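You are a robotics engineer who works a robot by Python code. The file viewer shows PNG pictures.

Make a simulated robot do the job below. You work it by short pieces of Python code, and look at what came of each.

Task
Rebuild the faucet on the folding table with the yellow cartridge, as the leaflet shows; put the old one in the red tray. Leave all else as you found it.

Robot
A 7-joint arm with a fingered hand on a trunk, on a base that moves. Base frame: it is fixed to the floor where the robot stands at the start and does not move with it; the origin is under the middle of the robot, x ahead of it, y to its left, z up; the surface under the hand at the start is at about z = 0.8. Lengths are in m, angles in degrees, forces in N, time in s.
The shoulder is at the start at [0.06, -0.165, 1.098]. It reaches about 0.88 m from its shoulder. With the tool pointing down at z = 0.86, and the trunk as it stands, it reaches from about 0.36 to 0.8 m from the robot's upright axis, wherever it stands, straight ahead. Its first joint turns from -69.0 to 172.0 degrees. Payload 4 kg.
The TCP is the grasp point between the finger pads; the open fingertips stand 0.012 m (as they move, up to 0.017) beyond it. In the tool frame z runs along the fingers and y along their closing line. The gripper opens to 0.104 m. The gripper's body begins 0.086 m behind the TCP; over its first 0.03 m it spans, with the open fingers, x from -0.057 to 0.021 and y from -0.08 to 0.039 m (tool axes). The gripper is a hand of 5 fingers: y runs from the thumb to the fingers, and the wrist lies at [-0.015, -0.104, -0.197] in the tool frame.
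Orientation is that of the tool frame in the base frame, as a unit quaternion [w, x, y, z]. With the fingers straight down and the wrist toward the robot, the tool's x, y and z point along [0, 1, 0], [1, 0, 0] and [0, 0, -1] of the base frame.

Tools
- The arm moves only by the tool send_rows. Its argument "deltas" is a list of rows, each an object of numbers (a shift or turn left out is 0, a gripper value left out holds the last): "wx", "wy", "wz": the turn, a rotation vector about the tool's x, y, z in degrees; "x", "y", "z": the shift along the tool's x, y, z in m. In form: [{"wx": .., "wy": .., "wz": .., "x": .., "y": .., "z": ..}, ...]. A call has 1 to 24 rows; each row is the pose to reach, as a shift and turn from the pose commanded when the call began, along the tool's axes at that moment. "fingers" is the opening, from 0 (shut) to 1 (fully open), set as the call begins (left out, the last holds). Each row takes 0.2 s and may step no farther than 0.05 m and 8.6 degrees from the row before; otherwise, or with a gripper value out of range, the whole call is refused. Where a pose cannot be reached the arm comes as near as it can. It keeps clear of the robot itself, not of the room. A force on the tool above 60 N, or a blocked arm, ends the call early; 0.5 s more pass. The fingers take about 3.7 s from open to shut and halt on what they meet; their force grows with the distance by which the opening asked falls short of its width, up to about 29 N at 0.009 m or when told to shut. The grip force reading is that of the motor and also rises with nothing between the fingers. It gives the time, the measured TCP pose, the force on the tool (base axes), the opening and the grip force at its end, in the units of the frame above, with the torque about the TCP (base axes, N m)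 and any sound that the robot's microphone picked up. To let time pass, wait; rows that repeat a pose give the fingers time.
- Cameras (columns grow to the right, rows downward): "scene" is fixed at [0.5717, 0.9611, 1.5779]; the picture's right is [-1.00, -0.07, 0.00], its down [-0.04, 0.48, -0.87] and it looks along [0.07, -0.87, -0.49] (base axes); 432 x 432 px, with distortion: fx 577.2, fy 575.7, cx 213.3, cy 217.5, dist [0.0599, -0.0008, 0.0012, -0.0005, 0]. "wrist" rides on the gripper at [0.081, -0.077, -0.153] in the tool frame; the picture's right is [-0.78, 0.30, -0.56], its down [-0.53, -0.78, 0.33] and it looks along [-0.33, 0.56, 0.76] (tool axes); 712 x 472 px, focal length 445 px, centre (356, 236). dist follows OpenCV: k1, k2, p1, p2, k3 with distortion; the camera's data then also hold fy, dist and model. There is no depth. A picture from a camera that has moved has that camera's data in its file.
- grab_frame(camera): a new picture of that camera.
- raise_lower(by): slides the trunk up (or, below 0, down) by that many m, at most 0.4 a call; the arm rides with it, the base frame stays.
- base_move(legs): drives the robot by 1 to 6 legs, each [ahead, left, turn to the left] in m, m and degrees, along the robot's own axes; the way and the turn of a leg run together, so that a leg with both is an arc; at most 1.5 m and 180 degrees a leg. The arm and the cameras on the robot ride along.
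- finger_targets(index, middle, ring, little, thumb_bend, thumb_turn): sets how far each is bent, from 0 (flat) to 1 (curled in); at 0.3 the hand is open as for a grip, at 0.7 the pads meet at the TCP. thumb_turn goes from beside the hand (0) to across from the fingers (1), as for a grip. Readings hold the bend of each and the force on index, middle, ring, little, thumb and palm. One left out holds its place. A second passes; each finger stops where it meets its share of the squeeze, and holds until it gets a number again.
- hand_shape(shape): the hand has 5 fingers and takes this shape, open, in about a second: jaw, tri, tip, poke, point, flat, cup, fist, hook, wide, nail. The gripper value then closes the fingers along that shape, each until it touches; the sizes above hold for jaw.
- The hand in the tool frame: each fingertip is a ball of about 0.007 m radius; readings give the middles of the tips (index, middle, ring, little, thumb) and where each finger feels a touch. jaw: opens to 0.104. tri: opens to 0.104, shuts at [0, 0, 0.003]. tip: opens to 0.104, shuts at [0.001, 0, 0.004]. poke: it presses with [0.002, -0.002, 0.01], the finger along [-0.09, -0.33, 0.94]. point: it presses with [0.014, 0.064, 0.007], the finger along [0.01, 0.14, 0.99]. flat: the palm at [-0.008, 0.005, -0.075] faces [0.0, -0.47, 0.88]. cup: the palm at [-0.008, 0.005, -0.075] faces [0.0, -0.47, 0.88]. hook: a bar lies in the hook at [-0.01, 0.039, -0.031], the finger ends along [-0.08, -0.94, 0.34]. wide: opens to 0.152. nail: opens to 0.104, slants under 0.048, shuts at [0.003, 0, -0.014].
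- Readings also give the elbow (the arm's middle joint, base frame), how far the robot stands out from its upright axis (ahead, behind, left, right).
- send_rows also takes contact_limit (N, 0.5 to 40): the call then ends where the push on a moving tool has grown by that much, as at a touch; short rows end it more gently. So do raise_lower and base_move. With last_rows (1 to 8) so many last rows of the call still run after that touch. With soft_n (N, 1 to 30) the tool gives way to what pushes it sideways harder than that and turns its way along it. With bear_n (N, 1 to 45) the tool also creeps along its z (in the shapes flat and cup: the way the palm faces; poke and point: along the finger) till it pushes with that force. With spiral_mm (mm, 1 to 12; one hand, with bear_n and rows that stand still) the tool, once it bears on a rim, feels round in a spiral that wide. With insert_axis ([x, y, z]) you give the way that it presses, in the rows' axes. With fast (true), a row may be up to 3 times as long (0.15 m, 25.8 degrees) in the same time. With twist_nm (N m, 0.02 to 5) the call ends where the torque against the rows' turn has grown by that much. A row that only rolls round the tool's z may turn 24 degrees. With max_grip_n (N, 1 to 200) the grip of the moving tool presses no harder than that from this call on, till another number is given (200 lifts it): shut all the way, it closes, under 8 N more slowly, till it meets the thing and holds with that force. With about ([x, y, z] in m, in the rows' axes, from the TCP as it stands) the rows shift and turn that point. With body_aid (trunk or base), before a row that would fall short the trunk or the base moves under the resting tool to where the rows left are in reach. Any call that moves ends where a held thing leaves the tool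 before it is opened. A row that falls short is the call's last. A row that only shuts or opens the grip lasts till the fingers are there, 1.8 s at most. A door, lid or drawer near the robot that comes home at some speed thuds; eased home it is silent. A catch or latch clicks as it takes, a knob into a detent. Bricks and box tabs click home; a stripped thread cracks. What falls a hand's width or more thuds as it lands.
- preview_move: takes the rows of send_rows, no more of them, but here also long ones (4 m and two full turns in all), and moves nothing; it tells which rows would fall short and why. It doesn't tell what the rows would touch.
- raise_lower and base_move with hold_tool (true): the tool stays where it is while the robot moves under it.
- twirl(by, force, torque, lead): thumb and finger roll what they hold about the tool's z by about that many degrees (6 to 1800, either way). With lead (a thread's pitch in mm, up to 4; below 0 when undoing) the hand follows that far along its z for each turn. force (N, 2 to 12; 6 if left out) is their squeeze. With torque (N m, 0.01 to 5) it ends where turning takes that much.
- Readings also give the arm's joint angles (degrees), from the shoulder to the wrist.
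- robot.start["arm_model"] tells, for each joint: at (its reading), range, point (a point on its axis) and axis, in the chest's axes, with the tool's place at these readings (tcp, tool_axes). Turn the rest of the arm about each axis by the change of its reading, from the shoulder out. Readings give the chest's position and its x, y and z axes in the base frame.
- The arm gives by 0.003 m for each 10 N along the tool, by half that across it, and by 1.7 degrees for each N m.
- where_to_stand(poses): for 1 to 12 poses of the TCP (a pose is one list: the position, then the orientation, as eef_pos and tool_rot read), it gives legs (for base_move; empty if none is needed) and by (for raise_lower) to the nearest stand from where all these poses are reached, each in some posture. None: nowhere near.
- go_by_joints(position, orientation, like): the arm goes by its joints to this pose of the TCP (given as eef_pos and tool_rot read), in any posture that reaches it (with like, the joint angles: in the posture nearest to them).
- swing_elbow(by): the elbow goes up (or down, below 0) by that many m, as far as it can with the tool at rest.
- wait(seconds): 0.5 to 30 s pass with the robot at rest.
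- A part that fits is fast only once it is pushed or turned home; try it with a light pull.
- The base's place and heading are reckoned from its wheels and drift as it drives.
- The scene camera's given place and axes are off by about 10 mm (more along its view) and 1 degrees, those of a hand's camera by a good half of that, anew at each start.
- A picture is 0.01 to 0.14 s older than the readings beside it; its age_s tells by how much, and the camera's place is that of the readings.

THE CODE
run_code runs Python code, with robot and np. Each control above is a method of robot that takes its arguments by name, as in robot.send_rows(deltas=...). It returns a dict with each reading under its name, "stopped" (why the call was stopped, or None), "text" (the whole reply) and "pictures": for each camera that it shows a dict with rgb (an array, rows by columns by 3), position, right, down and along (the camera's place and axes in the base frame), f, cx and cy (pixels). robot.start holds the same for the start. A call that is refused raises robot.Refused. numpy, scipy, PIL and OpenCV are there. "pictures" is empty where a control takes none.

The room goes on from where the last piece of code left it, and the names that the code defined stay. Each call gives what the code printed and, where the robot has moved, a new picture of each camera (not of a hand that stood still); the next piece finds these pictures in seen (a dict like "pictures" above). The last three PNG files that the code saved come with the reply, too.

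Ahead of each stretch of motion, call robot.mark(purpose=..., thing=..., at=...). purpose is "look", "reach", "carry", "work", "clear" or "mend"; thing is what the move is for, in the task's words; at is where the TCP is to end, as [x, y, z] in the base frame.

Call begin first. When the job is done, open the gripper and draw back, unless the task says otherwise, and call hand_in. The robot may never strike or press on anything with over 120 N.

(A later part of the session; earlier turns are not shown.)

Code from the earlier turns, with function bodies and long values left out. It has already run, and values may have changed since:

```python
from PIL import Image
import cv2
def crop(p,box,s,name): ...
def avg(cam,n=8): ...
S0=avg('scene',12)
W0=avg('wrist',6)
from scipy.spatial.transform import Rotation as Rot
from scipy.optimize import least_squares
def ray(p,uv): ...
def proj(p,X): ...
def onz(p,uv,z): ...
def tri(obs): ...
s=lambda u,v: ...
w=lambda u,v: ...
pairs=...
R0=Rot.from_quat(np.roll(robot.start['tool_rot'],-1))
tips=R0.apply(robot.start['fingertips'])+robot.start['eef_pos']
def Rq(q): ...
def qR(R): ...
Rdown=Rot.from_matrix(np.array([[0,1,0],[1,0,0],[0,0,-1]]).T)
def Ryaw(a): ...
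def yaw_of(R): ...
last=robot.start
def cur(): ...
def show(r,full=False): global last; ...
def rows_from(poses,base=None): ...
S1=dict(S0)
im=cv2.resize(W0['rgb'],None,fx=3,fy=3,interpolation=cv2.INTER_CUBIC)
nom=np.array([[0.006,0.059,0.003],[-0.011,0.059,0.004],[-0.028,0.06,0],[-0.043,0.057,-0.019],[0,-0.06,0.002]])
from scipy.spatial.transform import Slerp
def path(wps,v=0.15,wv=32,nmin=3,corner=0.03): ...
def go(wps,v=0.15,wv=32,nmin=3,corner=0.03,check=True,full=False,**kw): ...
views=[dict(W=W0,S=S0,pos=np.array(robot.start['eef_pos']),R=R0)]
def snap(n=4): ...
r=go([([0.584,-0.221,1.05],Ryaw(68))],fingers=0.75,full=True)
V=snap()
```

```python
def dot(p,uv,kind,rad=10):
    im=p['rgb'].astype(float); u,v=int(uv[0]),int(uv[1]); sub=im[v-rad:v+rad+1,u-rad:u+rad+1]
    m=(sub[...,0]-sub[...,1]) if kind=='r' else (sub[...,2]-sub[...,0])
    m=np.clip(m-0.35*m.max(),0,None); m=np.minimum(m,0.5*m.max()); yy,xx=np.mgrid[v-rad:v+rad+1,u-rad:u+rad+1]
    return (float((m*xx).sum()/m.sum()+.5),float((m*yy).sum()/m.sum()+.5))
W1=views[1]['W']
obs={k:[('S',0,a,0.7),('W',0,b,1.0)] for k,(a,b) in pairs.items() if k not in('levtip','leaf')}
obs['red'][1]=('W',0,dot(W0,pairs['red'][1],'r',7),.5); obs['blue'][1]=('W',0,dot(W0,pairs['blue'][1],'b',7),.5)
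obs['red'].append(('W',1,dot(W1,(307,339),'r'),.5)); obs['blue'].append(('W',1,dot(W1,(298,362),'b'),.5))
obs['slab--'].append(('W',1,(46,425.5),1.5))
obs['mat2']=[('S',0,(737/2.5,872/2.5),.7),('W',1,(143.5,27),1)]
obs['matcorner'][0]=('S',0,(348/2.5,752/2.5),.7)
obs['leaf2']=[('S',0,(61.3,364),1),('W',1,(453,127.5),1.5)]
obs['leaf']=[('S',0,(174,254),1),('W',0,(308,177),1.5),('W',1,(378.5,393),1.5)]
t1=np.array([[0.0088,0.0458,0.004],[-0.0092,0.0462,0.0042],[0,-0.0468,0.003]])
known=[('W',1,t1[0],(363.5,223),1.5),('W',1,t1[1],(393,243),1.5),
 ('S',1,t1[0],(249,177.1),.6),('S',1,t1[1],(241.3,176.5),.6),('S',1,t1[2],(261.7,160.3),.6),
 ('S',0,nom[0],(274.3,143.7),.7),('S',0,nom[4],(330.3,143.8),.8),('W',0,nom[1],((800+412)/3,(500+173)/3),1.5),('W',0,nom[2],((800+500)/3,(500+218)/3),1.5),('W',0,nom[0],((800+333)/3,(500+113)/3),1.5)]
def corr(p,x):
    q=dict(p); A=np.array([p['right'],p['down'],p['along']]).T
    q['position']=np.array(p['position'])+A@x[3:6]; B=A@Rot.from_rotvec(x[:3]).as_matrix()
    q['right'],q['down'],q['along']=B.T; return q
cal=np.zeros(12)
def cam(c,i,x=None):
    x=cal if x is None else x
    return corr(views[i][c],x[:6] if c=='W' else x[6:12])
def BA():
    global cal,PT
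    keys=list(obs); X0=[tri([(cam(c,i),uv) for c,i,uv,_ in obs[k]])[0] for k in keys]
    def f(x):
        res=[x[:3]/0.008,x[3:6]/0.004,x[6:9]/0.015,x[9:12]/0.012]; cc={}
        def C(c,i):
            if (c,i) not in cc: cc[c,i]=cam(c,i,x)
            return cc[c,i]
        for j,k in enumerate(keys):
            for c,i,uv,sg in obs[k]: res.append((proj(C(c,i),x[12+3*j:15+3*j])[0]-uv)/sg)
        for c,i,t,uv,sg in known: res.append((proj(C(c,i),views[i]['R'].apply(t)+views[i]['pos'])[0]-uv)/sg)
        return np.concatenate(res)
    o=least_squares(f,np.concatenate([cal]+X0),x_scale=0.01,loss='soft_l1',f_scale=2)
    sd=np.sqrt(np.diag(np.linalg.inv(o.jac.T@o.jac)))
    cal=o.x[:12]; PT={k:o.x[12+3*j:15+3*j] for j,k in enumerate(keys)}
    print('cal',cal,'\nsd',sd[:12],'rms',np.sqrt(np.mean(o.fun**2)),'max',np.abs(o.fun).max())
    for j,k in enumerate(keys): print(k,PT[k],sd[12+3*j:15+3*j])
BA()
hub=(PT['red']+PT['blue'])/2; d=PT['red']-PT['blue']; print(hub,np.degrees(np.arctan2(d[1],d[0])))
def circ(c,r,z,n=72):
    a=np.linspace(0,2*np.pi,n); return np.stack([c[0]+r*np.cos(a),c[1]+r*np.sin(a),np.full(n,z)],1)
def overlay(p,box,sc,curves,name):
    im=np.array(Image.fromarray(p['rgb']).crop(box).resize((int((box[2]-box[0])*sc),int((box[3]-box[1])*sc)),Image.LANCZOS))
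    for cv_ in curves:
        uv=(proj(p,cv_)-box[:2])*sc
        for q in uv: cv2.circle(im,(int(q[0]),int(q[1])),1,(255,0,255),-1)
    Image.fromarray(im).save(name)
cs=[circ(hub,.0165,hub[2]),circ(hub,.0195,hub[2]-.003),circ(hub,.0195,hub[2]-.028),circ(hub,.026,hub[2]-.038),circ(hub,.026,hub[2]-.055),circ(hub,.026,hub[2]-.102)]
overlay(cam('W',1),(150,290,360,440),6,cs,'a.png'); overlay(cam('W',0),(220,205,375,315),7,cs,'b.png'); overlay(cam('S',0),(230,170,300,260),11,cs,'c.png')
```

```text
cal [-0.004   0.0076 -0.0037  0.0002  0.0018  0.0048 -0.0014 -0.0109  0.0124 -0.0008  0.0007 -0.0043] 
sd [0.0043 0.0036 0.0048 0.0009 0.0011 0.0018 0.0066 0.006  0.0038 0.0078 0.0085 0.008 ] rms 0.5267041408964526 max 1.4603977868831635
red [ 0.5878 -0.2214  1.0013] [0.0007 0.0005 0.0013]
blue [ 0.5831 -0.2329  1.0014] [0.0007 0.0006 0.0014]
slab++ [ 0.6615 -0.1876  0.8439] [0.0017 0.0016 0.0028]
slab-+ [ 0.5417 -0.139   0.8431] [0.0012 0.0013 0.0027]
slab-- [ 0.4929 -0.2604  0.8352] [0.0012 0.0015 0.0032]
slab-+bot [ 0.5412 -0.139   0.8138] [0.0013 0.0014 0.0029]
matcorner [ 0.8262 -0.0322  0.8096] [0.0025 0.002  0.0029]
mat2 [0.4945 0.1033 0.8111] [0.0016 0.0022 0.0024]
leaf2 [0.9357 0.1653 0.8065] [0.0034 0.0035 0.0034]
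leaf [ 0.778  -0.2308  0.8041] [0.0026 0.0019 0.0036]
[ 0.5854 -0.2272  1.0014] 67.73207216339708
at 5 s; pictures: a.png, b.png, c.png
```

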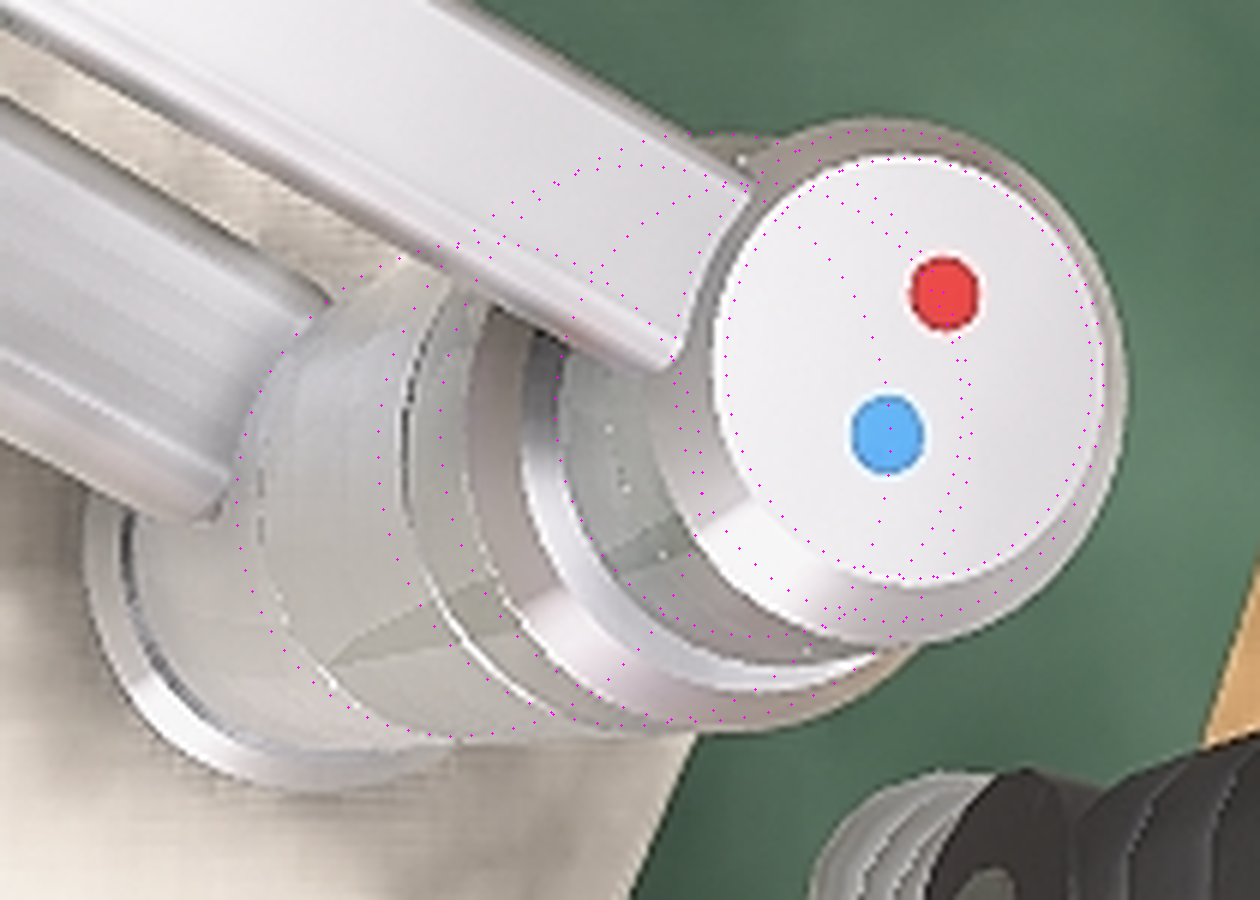

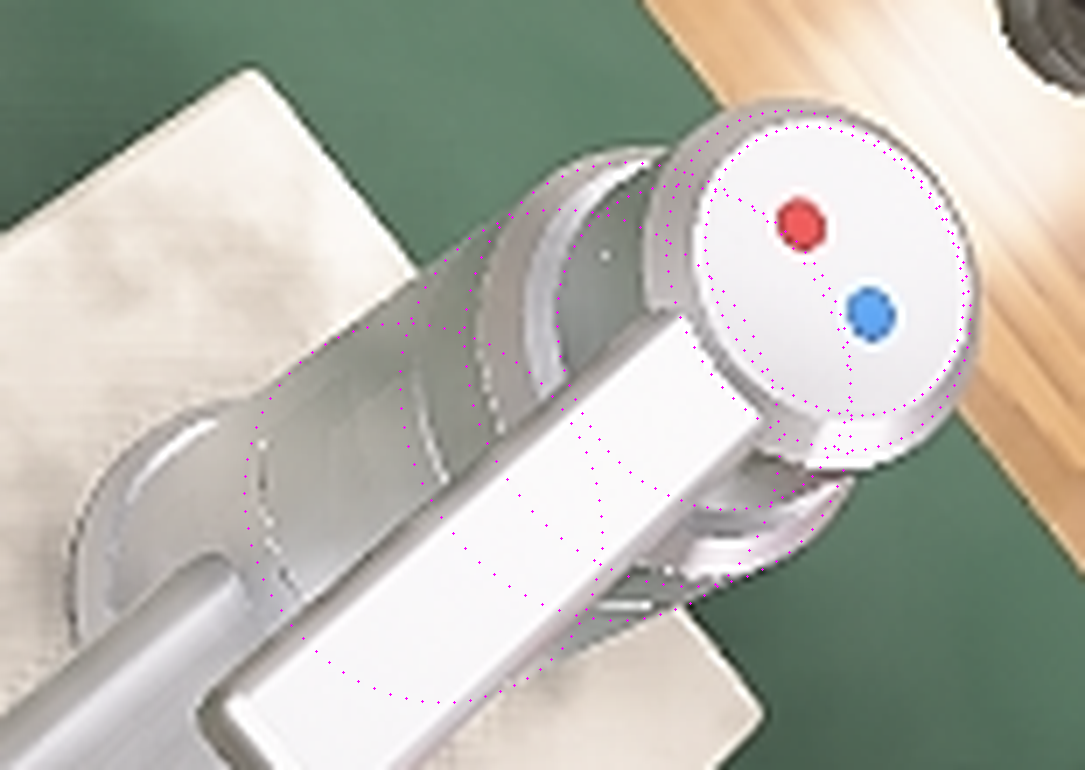

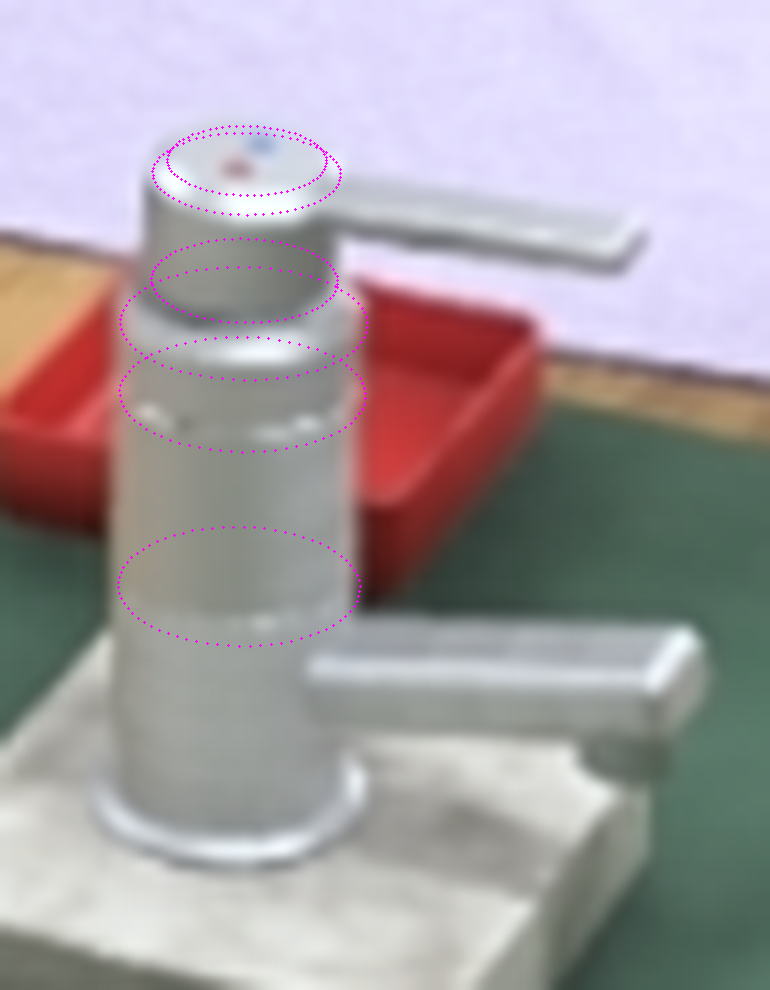

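```python
AX=np.array([0.5854,-0.2272])
def at(xy,z): return np.array([xy[0],xy[1],z])
robot.mark(purpose='reach',thing='faucet lever',at=[0.5854,-0.2272,0.989])
r=go([(at(AX,1.02),Ryaw(68)),(at(AX,0.989),Ryaw(68))],v=0.08,corner=0.01,fingers=0.62)
V=snap(2)
r=robot.send_rows(deltas=[{}],fingers=0.0); show(r,True)
V=snap()
crop(V['W'],(150,170,450,420),4,'a.png')
crop(V['S'],(210,140,310,270),7,'b.png')
```

```text
t 6.2 pos [ 0.5855 -0.2267  0.9887] yaw 68.0 zax [ 0.0031  0.0055 -1.    ] F [1.3, 0.0, -0.4] M [0.01, -0.01, 0.04] gap 0.0633 grip 0.0 ff [0.1, 0.0, 0.0, 0.0, 0.0, 0.0] stop None
    {"joints allow a turn about the tool's z of": [150.0, -50.0]}
view 2
clock: 8.1
eef_pos: [0.5853, -0.2269, 0.9887]
tool_rot: [0.001, 0.191, 0.982, 0.003]
force: [0.1, 0.6, 0.1]
mean force: [-0.27, 0.05, -0.08]
moment: [-0.01, 0.04, 0.03]
finger_gap: 0.0314
grasp_force: 24.6
shape: tri
bend: [0.59, 0.58, 0.98, 0.99, 0.56, 1.0]
finger forces: [9.6, 12.1, 0.0, 0.0, 22.3, 0.1]
fingertips: [[0.0092, 0.0213, 0.0041], [-0.0097, 0.023, 0.0042], [-0.0252, -0.0063, -0.06], [-0.0367, -0.0087, -0.0657], [0.0008, -0.0253, 0.0027]]
touch: [[0.0079, 0.0175, 0.0028], [-0.0083, 0.0187, 0.0037], -, -, [0.0, -0.0203, 0.0024]]
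joint angles: [-58.3, 127.1, 55.7, 80.8, 139.4, -61.1, -55.4]
elbow: [0.2527, -0.4258, 1.2028]
joints allow a turn about the tool's z of: [150.0, -50.0]
trunk travel left (down, up): [-0.593, 0.317]
robot x, y, heading: [0.0021, 0.0034, -0.0]
stands out: [0.651, 0.24, 0.24, 0.504]
chest position: [0.0027, -0.0043, 1.1023]
chest axes: [[1.0, -0.0001, -0.0027], [0.0001, 1.0, 0.0033], [0.0027, -0.0033, 1.0]]
view 3
at 8 s; pictures: scene, wrist, a.png, b.png
```

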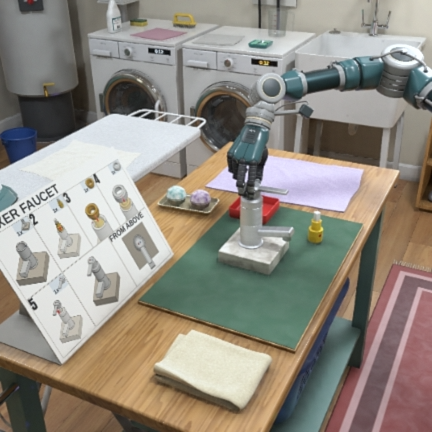

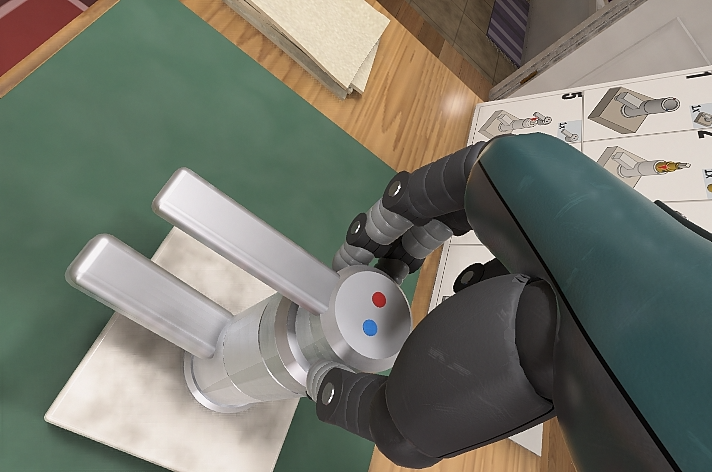

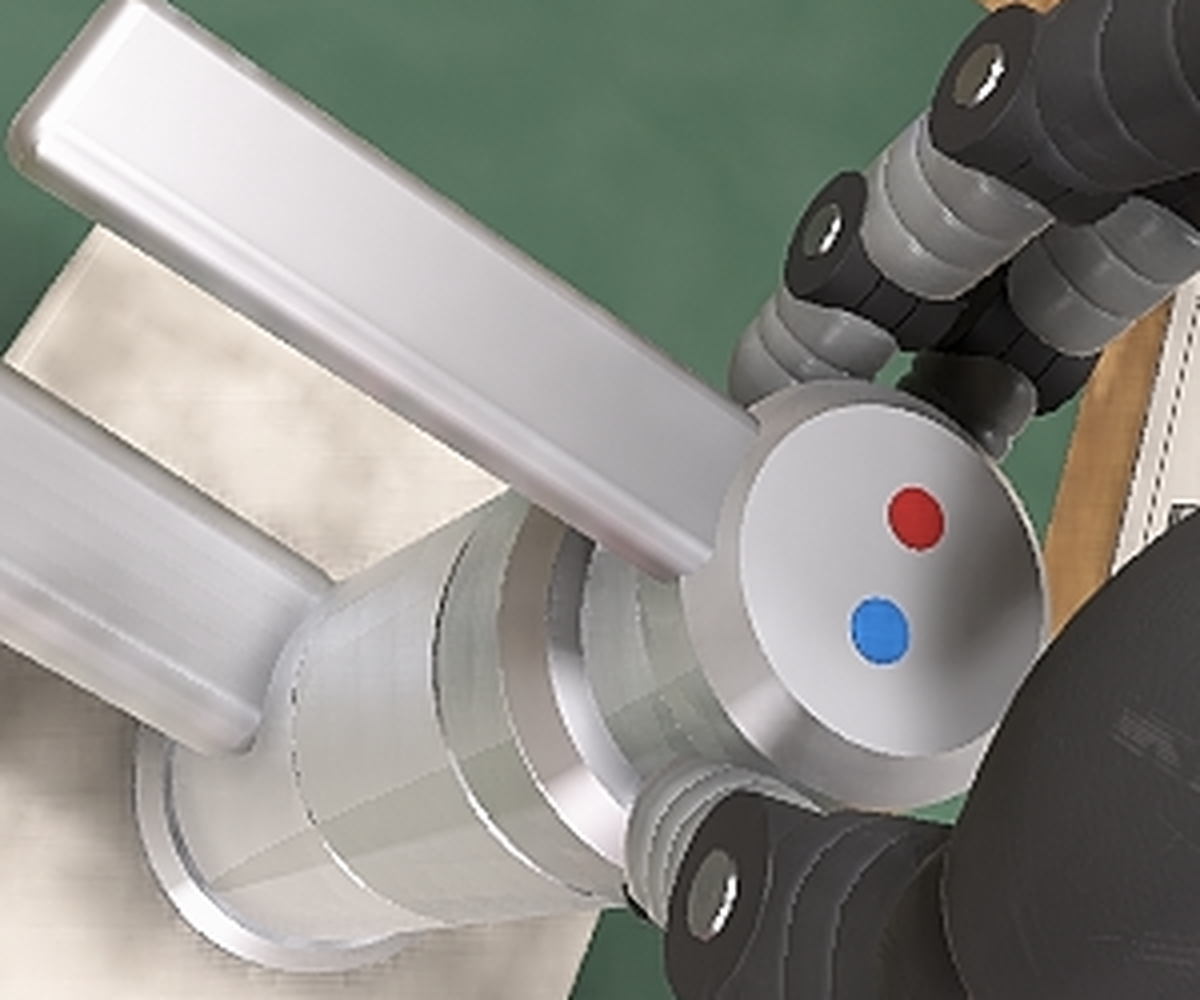

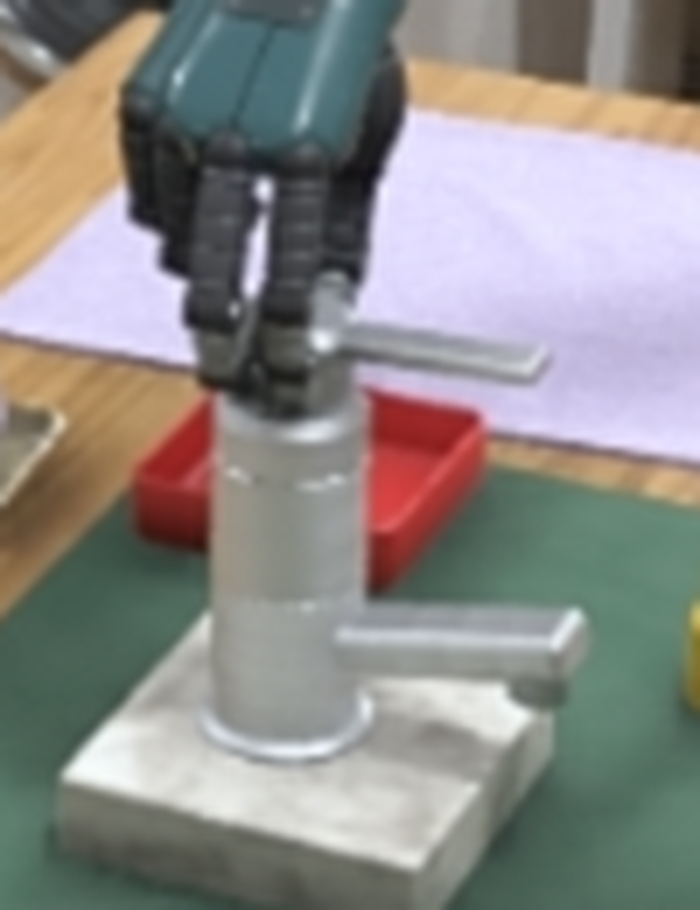

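```python
G_lever=cur()
robot.mark(purpose='work',thing='faucet lever',at=[0.5854,-0.2272,1.029])
r=robot.send_rows(deltas=[dict(z=-0.004*i) for i in range(1,11)],contact_limit=25); show(r,True)
V=snap()
crop(V['W'],(150,170,450,420),4,'a.png')
crop(V['S'],(210,140,310,270),7,'b.png')
```

```text
clock: 10.4
eef_pos: [0.5867, -0.2254, 1.0296]
tool_rot: [0.002, 0.191, 0.982, 0.003]
force: [-0.8, -0.1, -1.4]
moment: [-0.04, -0.03, -0.02]
finger_gap: 0.0297
grasp_force: 28.6
shape: tri
bend: [0.59, 0.58, 1.0, 1.0, 0.56, 1.0]
finger forces: [12.6, 15.4, 0.0, 0.1, 25.7, 0.0]
fingertips: [[0.0092, 0.0213, 0.0041], [-0.0092, 0.0226, 0.0036], [-0.0257, -0.0042, -0.0663], [-0.0372, -0.0049, -0.0711], [-0.0008, -0.0247, 0.002]]
touch: [[0.007, 0.018, 0.0031], [-0.0079, 0.0192, 0.0039], -, -, [-0.0004, -0.0205, 0.0037]]
joint angles: [-55.2, 128.4, 56.7, 78.5, 140.4, -65.3, -53.9]
elbow: [0.2499, -0.421, 1.2184]
joints allow a turn about the tool's z of: [150.0, -50.0]
trunk travel left (down, up): [-0.593, 0.317]
robot x, y, heading: [0.0021, 0.0034, -0.0]
stands out: [0.652, 0.24, 0.24, 0.5]
chest position: [0.0028, -0.0043, 1.1023]
chest axes: [[1.0, 0.0, -0.0027], [0.0, 1.0, 0.0033], [0.0027, -0.0033, 1.0]]
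view 4
at 10 s; pictures: scene, wrist, a.png, b.png
```

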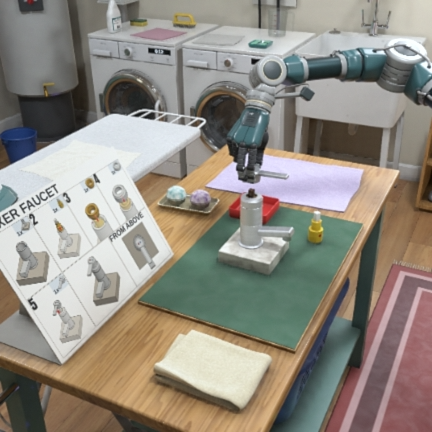

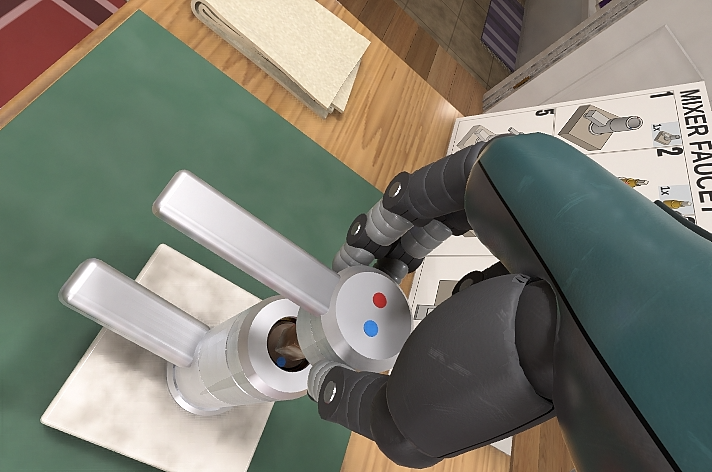

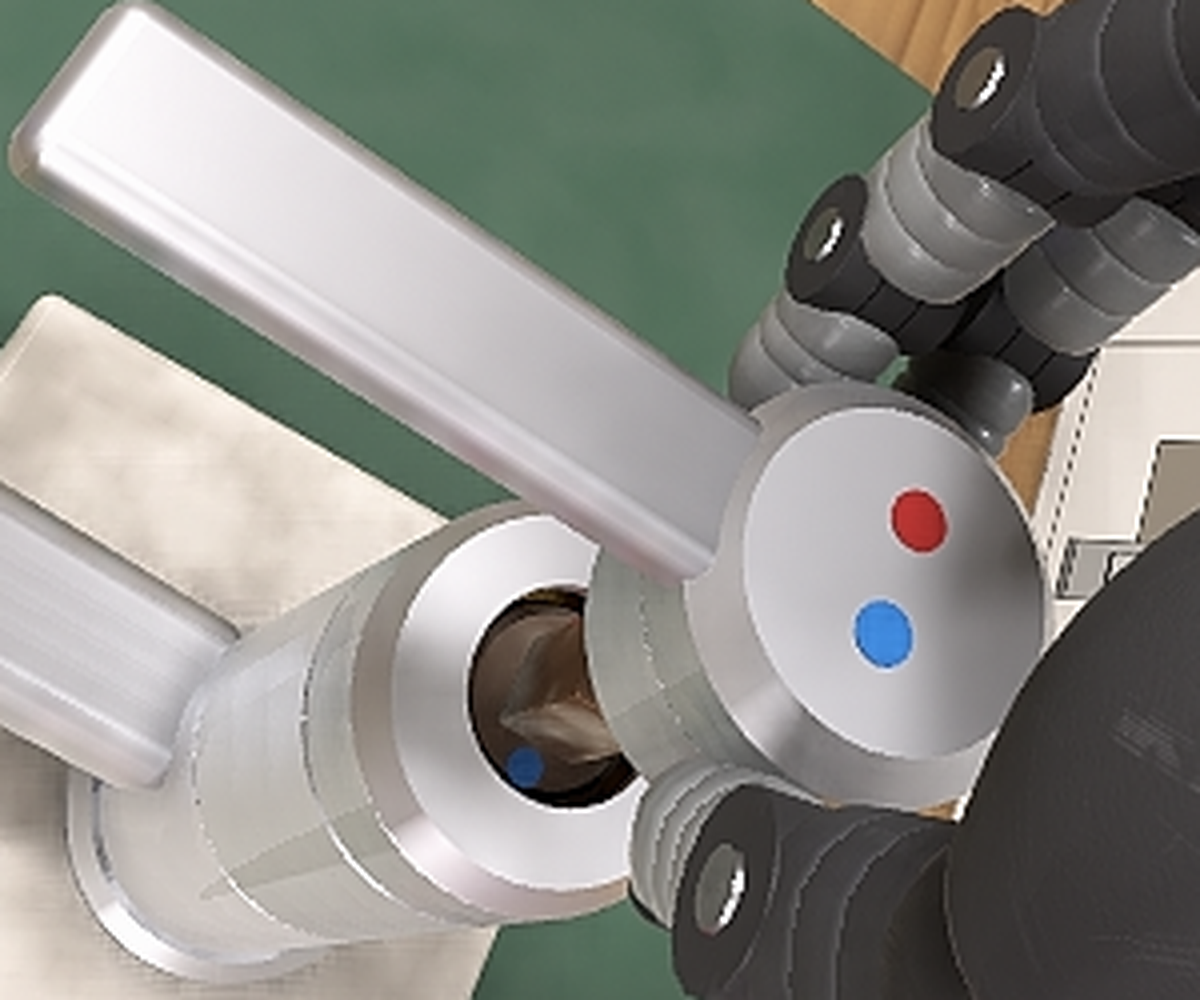

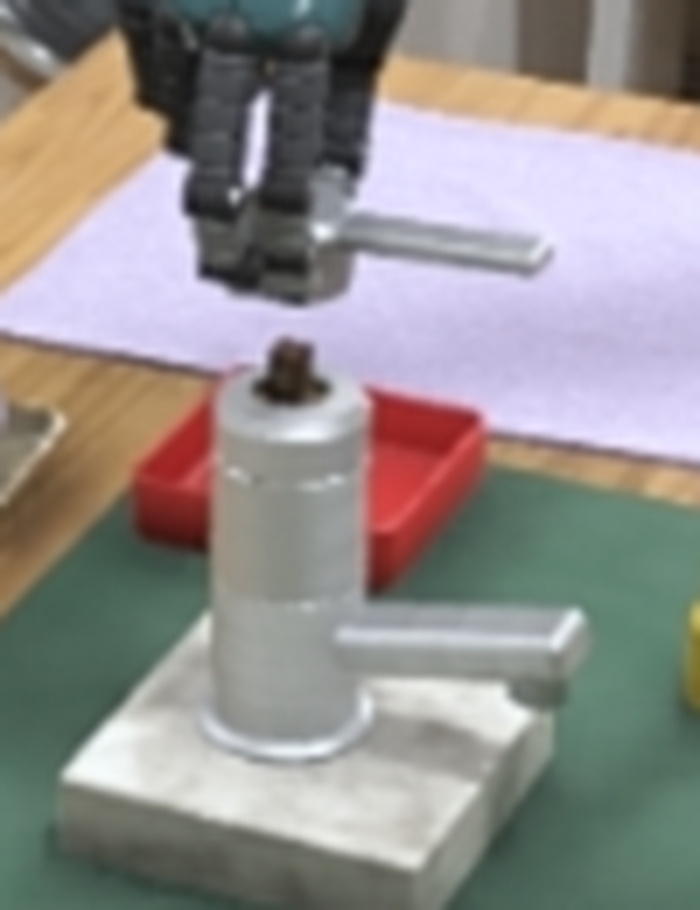

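```python
W2=views[2]['W']
for k,kind in(('red','r'),('blue','b')):
    uv=proj(cam('W',2),PT[k])[0]; d=dot(W2,uv,kind,12); print(uv,d); obs[k].append(('W',2,d,.5))
obs['leaftop']=[('S',0,(118.5,157.5),1.5),('W',0,(509,15),1.5)]
obs['mat2'].append(('W',4,(138.5,9.5),1))
BA()
n=np.cross(PT['leaf2']-PT['leaf'],PT['leaftop']-PT['leaf']); n/=np.linalg.norm(n)
def onleaf(uv):
    o,d=ray(cam('S',0),uv); return o+d*np.dot(PT['leaf']-o,n)/np.dot(d,n)
L3=onleaf((93,215)); L2=onleaf((60,228)); print(L3,L2)
v0=views[0]; c0=cam('W',0)
def camat(pos,R):
    c0=cam('W',0); q=dict(c0); M=R*v0['R'].inv()
    q['position']=M.apply(c0['position']-v0['pos'])+pos
    for k in('right','down','along'): q[k]=M.apply(c0[k])
    return q
for a in(-10,0,10,20,30):
    for z in(0.84,0.9,1.03): print(a,z,proj(camat([0.59,-0.02,z],Ryaw(a)),[L3,L2]).round().tolist())
for a in(-40,-30,-20,-10,0,10,20,30):
    print('faucet',a,proj(camat(at(AX,1.0),Ryaw(a)),[L3,L2]).round().tolist())
for a in(10,25,40):
  for xy in[(0.6,-0.01),(0.52,-0.03),(0.63,-0.08)]:
    print(a,xy,robot.preview_move(deltas=rows_from([(at(xy,1.0),Ryaw(a)),(at(xy,0.825),Ryaw(a))]))['text'][:90].split('\n')[0])
```

```text
[377.3447 299.0838] (377.7465601015555, 300.06357063647243)
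[368.7508 327.0353] (368.9535127459598, 328.43152915108425)
cal [-0.007   0.0085 -0.0049 -0.0002  0.001   0.0047  0.0001 -0.0122  0.0129  0.0005  0.003  -0.01  ] 
sd [0.0039 0.0031 0.0047 0.0008 0.001  0.0013 0.0064 0.0061 0.0036 0.0078 0.0083 0.0076] rms 1.0509292150642575 max 8.192518222826683
red [ 0.5877 -0.2215  1.0014] [0.0007 0.0005 0.0009]
blue [ 0.5831 -0.233   1.0012] [0.0007 0.0005 0.0009]
slab++ [ 0.6618 -0.1883  0.8425] [0.0017 0.0015 0.0026]
slab-+ [ 0.5416 -0.1394  0.8418] [0.0011 0.0011 0.0026]
slab-- [ 0.4927 -0.2609  0.8344] [0.001  0.0013 0.0028]
slab-+bot [ 0.5411 -0.1394  0.8124] [0.0012 0.0012 0.0028]
matcorner [ 0.8273 -0.0328  0.8073] [0.0025 0.0019 0.0026]
mat2 [0.4938 0.1033 0.8086] [0.0015 0.0021 0.0022]
leaf2 [0.9377 0.166  0.8045] [0.0033 0.0035 0.003 ]
leaf [ 0.7789 -0.2316  0.8028] [0.0025 0.0018 0.0031]
leaftop [ 0.9047 -0.281   1.0716] [0.0049 0.0033 0.003 ]
[ 0.9273 -0.1014  0.9815] [ 0.9701 -0.0154  0.9976]
-10 0.84 [[680.0, -206.0], [620.0, -396.0]]
-10 0.9 [[586.0, -115.0], [526.0, -266.0]]
-10 1.03 [[454.0, 13.0], [399.0, -91.0]]
0 0.84 [[729.0, -122.0], [681.0, -285.0]]
0 0.9 [[633.0, -47.0], [586.0, -182.0]]
0 1.03 [[495.0, 61.0], [453.0, -38.0]]
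10 0.84 [[775.0, -42.0], [734.0, -189.0]]
10 0.9 [[676.0, 20.0], [638.0, -105.0]]
10 1.03 [[531.0, 110.0], [499.0, 15.0]]
20 0.84 [[820.0, 35.0], [783.0, -102.0]]
20 0.9 [[715.0, 87.0], [685.0, -33.0]]
20 1.03 [[562.0, 162.0], [539.0, 68.0]]
30 0.84 [[866.0, 115.0], [831.0, -18.0]]
30 0.9 [[753.0, 156.0], [728.0, 39.0]]
30 1.03 [[590.0, 217.0], [575.0, 123.0]]
faucet -40 [[-120.0, -408.0], [-563.0, -816.0]]
faucet -30 [[50.0, -333.0], [-196.0, -615.0]]
faucet -20 [[175.0, -266.0], [26.0, -477.0]]
faucet -10 [[271.0, -205.0], [176.0, -372.0]]
faucet 0 [[348.0, -148.0], [286.0, -286.0]]
faucet 10 [[411.0, -93.0], [371.0, -211.0]]
faucet 20 [[464.0, -39.0], [439.0, -142.0]]
faucet 30 [[510.0, 14.0], [496.0, -78.0]]
10 (0.6, -0.01) would fall short: row 1, 2 (row 1: joint 1, 2 at its end (1 is at the shoulder); short by 
10 (0.52, -0.03) would fall short: row 2 (row 2: joint 1, 2 at its end (1 is at the shoulder); short by 0.0
10 (0.63, -0.08) would fall short: row 2 (row 2: joint 1, 2 at its end (1 is at the shoulder); short by 0.0
25 (0.6, -0.01) would fall short: row 2 (row 2: joint 1, 2 at its end (1 is at the shoulder); short by 0.1
25 (0.52, -0.03) would fall short: row 2 (row 2: joint 1, 2 at its end (1 is at the shoulder); short by 0.0
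25 (0.63, -0.08) would fall short: row 2 (row 2: joint 1, 2 at its end (1 is at the shoulder); short by 0.0
40 (0.6, -0.01) would fall short: row 2 (row 2: joint 1, 2 at its end (1 is at the shoulder); short by 0.1
40 (0.52, -0.03) every row is in reach
40 (0.63, -0.08) would fall short: row 2 (row 2: joint 1, 2 at its end (1 is at the shoulder); short by 0.0
at 10 s; pictures: scene, wrist
```

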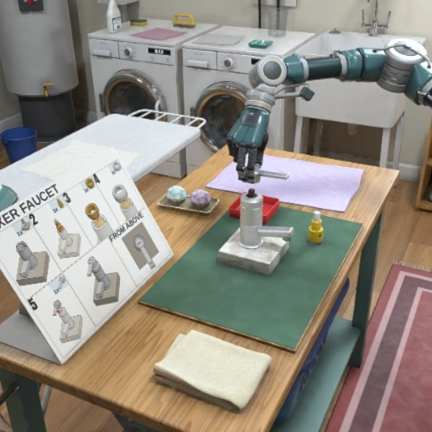

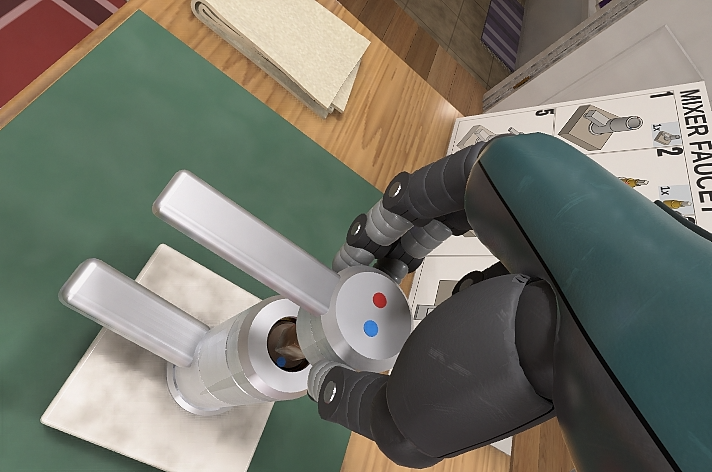

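```python
obs['mat2']=obs['mat2'][:2]
import time
t0=time.time()
def ok(poses): return 'every row is in reach' in robot.preview_move(deltas=rows_from(poses))['text']
print(robot.preview_move(deltas=rows_from([(at((0.6,-0.01),1.03),Ryaw(10)),(at((0.6,-0.01),0.825),Ryaw(10))]))['text'])
spots=[(0.44,-0.10),(0.47,-0.04),(0.5,0.03),(0.54,-0.04),(0.58,0.0),(0.62,-0.07),(0.36,-0.30),(0.43,-0.40),(0.58,-0.45)]
for dz in(0,0.1,0.17):
  for a in(0,20,45,68):
    print(dz,a,[int(ok([(at(xy,1.03+dz),Ryaw(a)),(at(xy,0.822+dz),Ryaw(a))])) for xy in spots],round(time.time()-t0))
```

```text
would fall short: row 1, 2 (row 1: joint 1, 2 at its end (1 is at the shoulder); short by 0.015 m and 4.0 degrees; another posture of the arm reaches the last pose; with body_aid the robot looks for a place from which the rows are in reach)
fingertips at the last pose, as now bent (base frame): [[0.62, 0.002, 0.82], [0.624, -0.016, 0.82], [0.6, -0.036, 0.89], [0.601, -0.048, 0.895], [0.575, -0.015, 0.821]]
0 0 [1, 0, 0, 0, 0, 0, 1, 1, 1] 4
0 20 [1, 1, 0, 0, 0, 0, 1, 1, 1] 6
0 45 [1, 1, 0, 1, 0, 0, 1, 1, 1] 8
0 68 [1, 1, 0, 0, 0, 0, 1, 1, 0] 10
0.1 0 [1, 1, 0, 1, 0, 0, 1, 1, 1] 12
0.1 20 [1, 1, 0, 1, 0, 1, 1, 1, 1] 15
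0.1 45 [1, 1, 1, 1, 0, 1, 1, 1, 1] 16
0.1 68 [1, 1, 1, 1, 0, 0, 1, 1, 0] 18
0.17 0 [1, 1, 0, 0, 0, 0, 1, 1, 1] 21
0.17 20 [1, 1, 0, 1, 0, 0, 1, 1, 1] 23
0.17 45 [1, 1, 0, 1, 0, 0, 1, 1, 1] 25
0.17 68 [1, 1, 0, 1, 0, 0, 1, 1, 0] 27
at 10 s; pictures: scene, wrist
```

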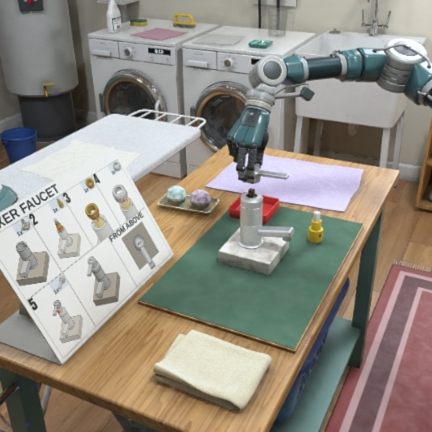

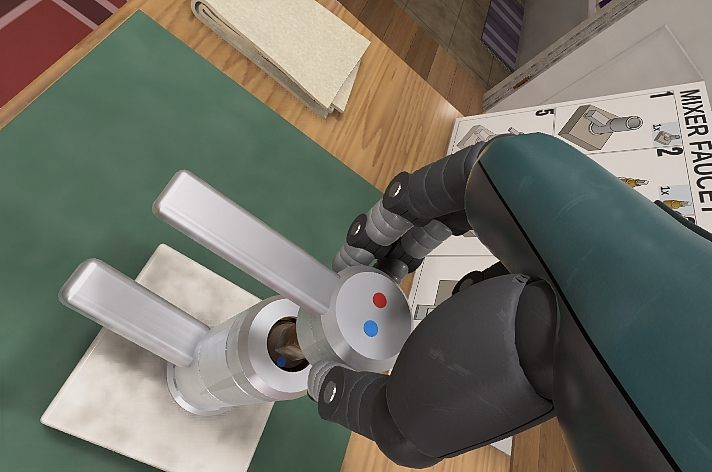

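```python
def topview(p,z,x0,x1,y0,y1,res,name,grid=0.05):
    xs=np.arange(x1,x0,-res); ys=np.arange(y1,y0,-res); Y,X=np.meshgrid(ys,xs)
    uv=proj(p,np.stack([X.ravel(),Y.ravel(),np.full(X.size,z)],1)).reshape(*X.shape,2).astype(np.float32)-0.5
    im=cv2.remap(p['rgb'],uv[...,0],uv[...,1],cv2.INTER_CUBIC)
    if grid:
        for x in np.arange(np.ceil(x0/grid)*grid,x1,grid):
            r_=int((x1-x)/res); im[r_,::4]=(255,255,255); cv2.putText(im,'%.3f'%x,(0,r_),0,0.45,(0,0,255))
        for y in np.arange(np.ceil(y0/grid)*grid,y1,grid):
            c_=min(int((y1-y)/res),im.shape[1]-1); im[::4,c_]=(255,255,255); cv2.putText(im,'%.3f'%y,(c_,12),0,0.45,(0,0,255))
    if name: Image.fromarray(im).save(name)
    return im
_=topview(cam('S',0),0.808,0.21,0.89,-0.69,0.19,0.0007,'a.png')
```

```text
at 10 s; pictures: a.png
```

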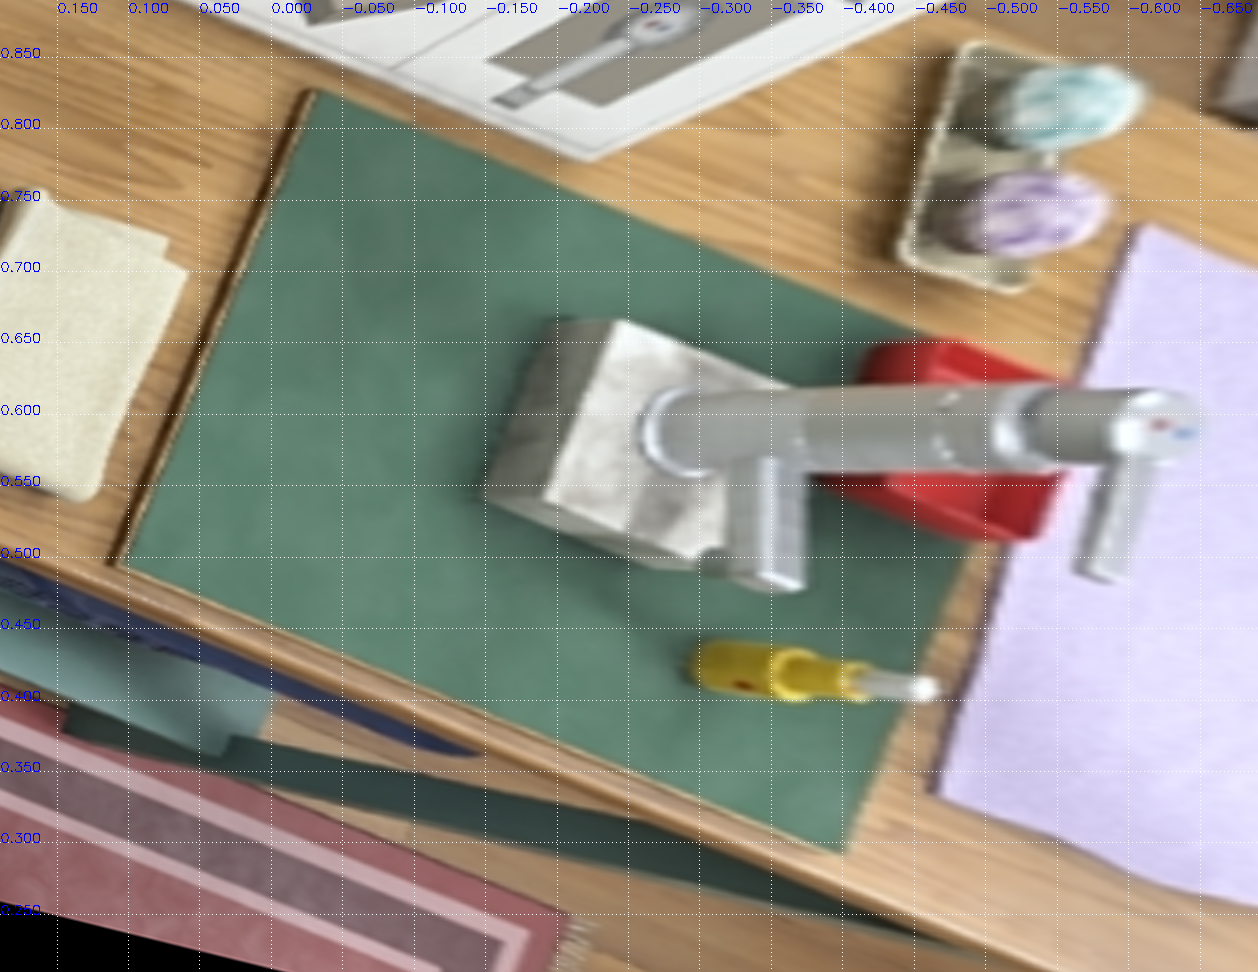

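```python
P_lever=np.array([0.495,-0.05]); Y_lever=20
print(ok(path([(at(P_lever,1.02),Ryaw(20)),(at(P_lever,0.815),Ryaw(20))])))
assert ok(path([(at(P_lever,1.02),Ryaw(20)),(at(P_lever,0.815),Ryaw(20))]))
robot.mark(purpose='carry',thing='faucet lever',at=[0.495,-0.05,0.823])
r=go([(at((0.515,-0.09),1.03),Ryaw(30)),(at(P_lever,0.97),Ryaw(20))],v=0.16)
print(r['joint angles'])
V=snap()
crop(V['W'],(380,0,712,200),4,'a.png')
```

```text
True
t 13.0 pos [ 0.4938 -0.0488  0.9692] yaw 19.8 zax [-0.0028 -0.0005 -1.    ] F [0.2, -0.7, -1.1] M [-0.01, 0.04, 0.02] gap 0.0297 grip 29.2 ff [13.8, 15.5, 0.0, 0.0, 26.8, 0.0] stop None
    {'touch': [[0.0071, 0.0182, 0.003], [-0.0078, 0.0182, 0.0038], None, None, [-0.0001, -0.0198, 0.0017]], "joints allow a turn about the tool's z of": [40.0, -100.0]}
[-40.7, 145.4, 44.6, 122.8, 79.7, -41.0, 70.5]
view 5
at 13 s; pictures: scene, wrist, a.png
```

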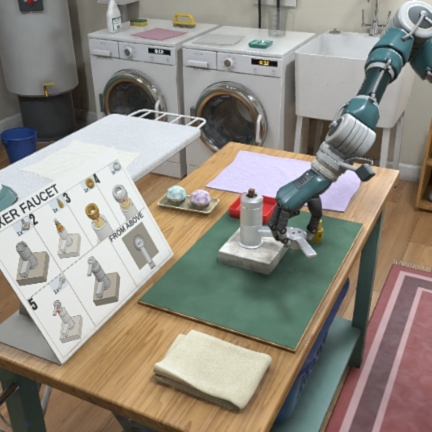

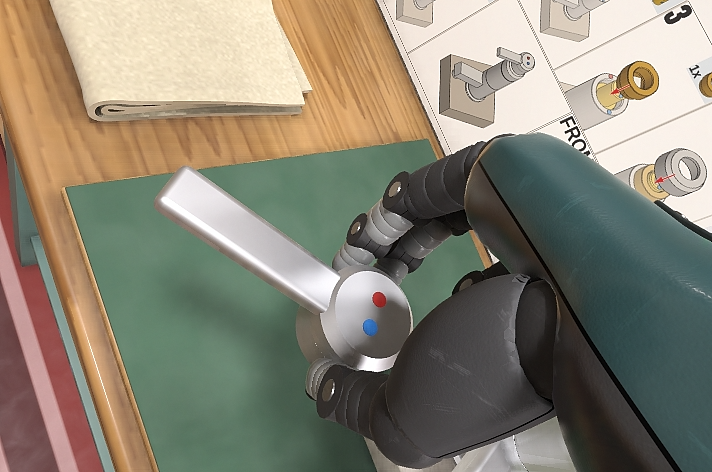

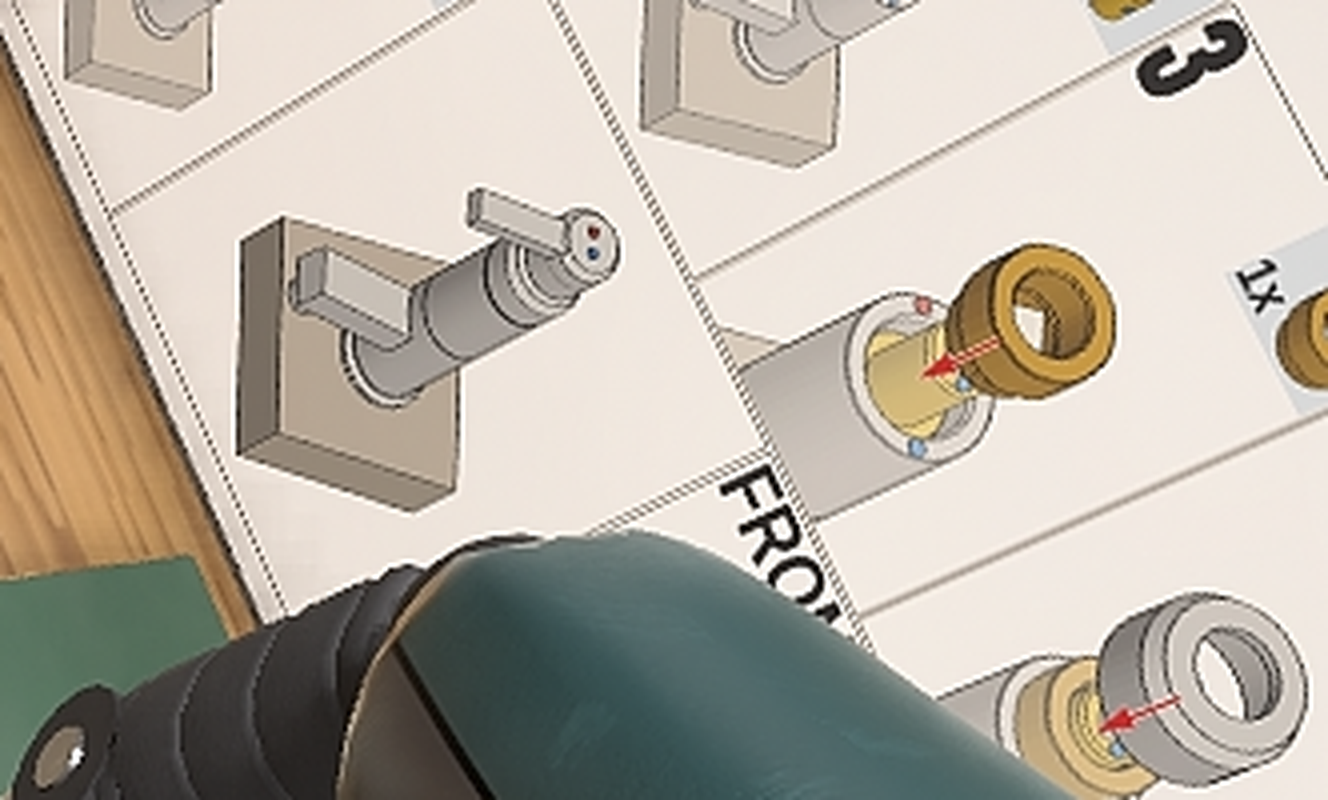

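```python
r=go([(at(P_lever,0.836),Ryaw(20))],v=0.16)
def down(xy,z,R,step=0.003,**kw):
    p0,_=cur(); n=max(1,int(np.ceil(abs(p0[2]-z)/step)))
    rows=rows_from([(at(xy,zz),R) for zz in np.linspace(p0[2],z,n+1)[1:]])
    t=robot.preview_move(deltas=rows)['text']; assert 'every row is in reach' in t,t
    r=robot.send_rows(deltas=rows,**kw); show(r); return r
r=down(P_lever,0.812,Ryaw(20),step=0.002,contact_limit=3)
print(r['text'])
V=snap()
crop(V['W'],(150,170,450,420),4,'a.png')
crop(V['S'],(240,220,350,330),7,'b.png')
```

```text
t 14.8 pos [ 0.4974 -0.0509  0.8347] yaw 20.0 zax [ 0.0016 -0.0011 -1.    ] F [0.0, -0.9, -0.8] M [0.0, 0.02, 0.01] gap 0.0292 grip 29.2 ff [13.9, 15.4, 0.0, 0.0, 26.4, 0.1] stop None
    {'touch': [[0.005, 0.0188, 0.0045], [-0.0075, 0.019, 0.004], None, None, [0.0, -0.0203, 0.0028]], "joints allow a turn about the tool's z of": [10.0, -30.0]}
t 16.9 pos [ 0.4928 -0.0499  0.8273] yaw 20.0 zax [ 0.  0. -1.] F [1.5, 0.0, -0.3] M [-0.02, 0.01, 0.0] gap 0.0288 grip 28.6 ff [14.1, 15.6, 0.1, 0.1, 26.7, 0.0] stop stopped in row 8: the force on the tool changed by as much as was asked; the commanded pose now lies on the row's line, as far along as the tool got
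    {'touch': [[0.0059, 0.0173, 0.0043], [-0.0075, 0.0191, 0.0045], None, None, [0.0004, -0.0203, 0.003]], "joints allow a turn about the tool's z of": [10.0, -30.0], 'stopped in row 8': "the force on the tool changed by as much as was asked; the commanded pose now lies on the row's line, as far along as the tool got"}
clock: 16.9
eef_pos: [0.4928, -0.0499, 0.8273]
tool_rot: [0.0, 0.574, 0.819, 0.0]
force: [1.5, 0.0, -0.3]
moment: [-0.02, 0.01, 0.0]
finger_gap: 0.0288
grasp_force: 28.6
shape: tri
bend: [0.59, 0.58, 1.0, 1.0, 0.56, 1.0]
finger forces: [14.1, 15.6, 0.1, 0.1, 26.7, 0.0]
fingertips: [[0.0092, 0.0213, 0.0041], [-0.0092, 0.0226, 0.0036], [-0.0257, -0.0042, -0.0663], [-0.0372, -0.0049, -0.0711], [-0.0004, -0.0238, 0.0033]]
touch: [[0.0059, 0.0173, 0.0043], [-0.0075, 0.0191, 0.0045], -, -, [0.0004, -0.0203, 0.003]]
joint angles: [-65.7, 144.2, 45.9, 122.7, 44.9, -44.8, 90.1]
elbow: [0.3249, -0.3522, 1.201]
joints allow a turn about the tool's z of: [10.0, -30.0]
trunk travel left (down, up): [-0.593, 0.317]
robot x, y, heading: [0.0021, 0.0034, -0.0]
stands out: [0.555, 0.24, 0.24, 0.433]
chest position: [0.0022, -0.0032, 1.1027]
chest axes: [[1.0, 0.0, -0.0025], [0.0, 1.0, 0.0023], [0.0025, -0.0023, 1.0]]
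stopped in row 8: the force on the tool changed by as much as was asked; the commanded pose now lies on the row's line, as far along as the tool got
view 6
at 17 s; pictures: scene, wrist, a.png, b.png
```

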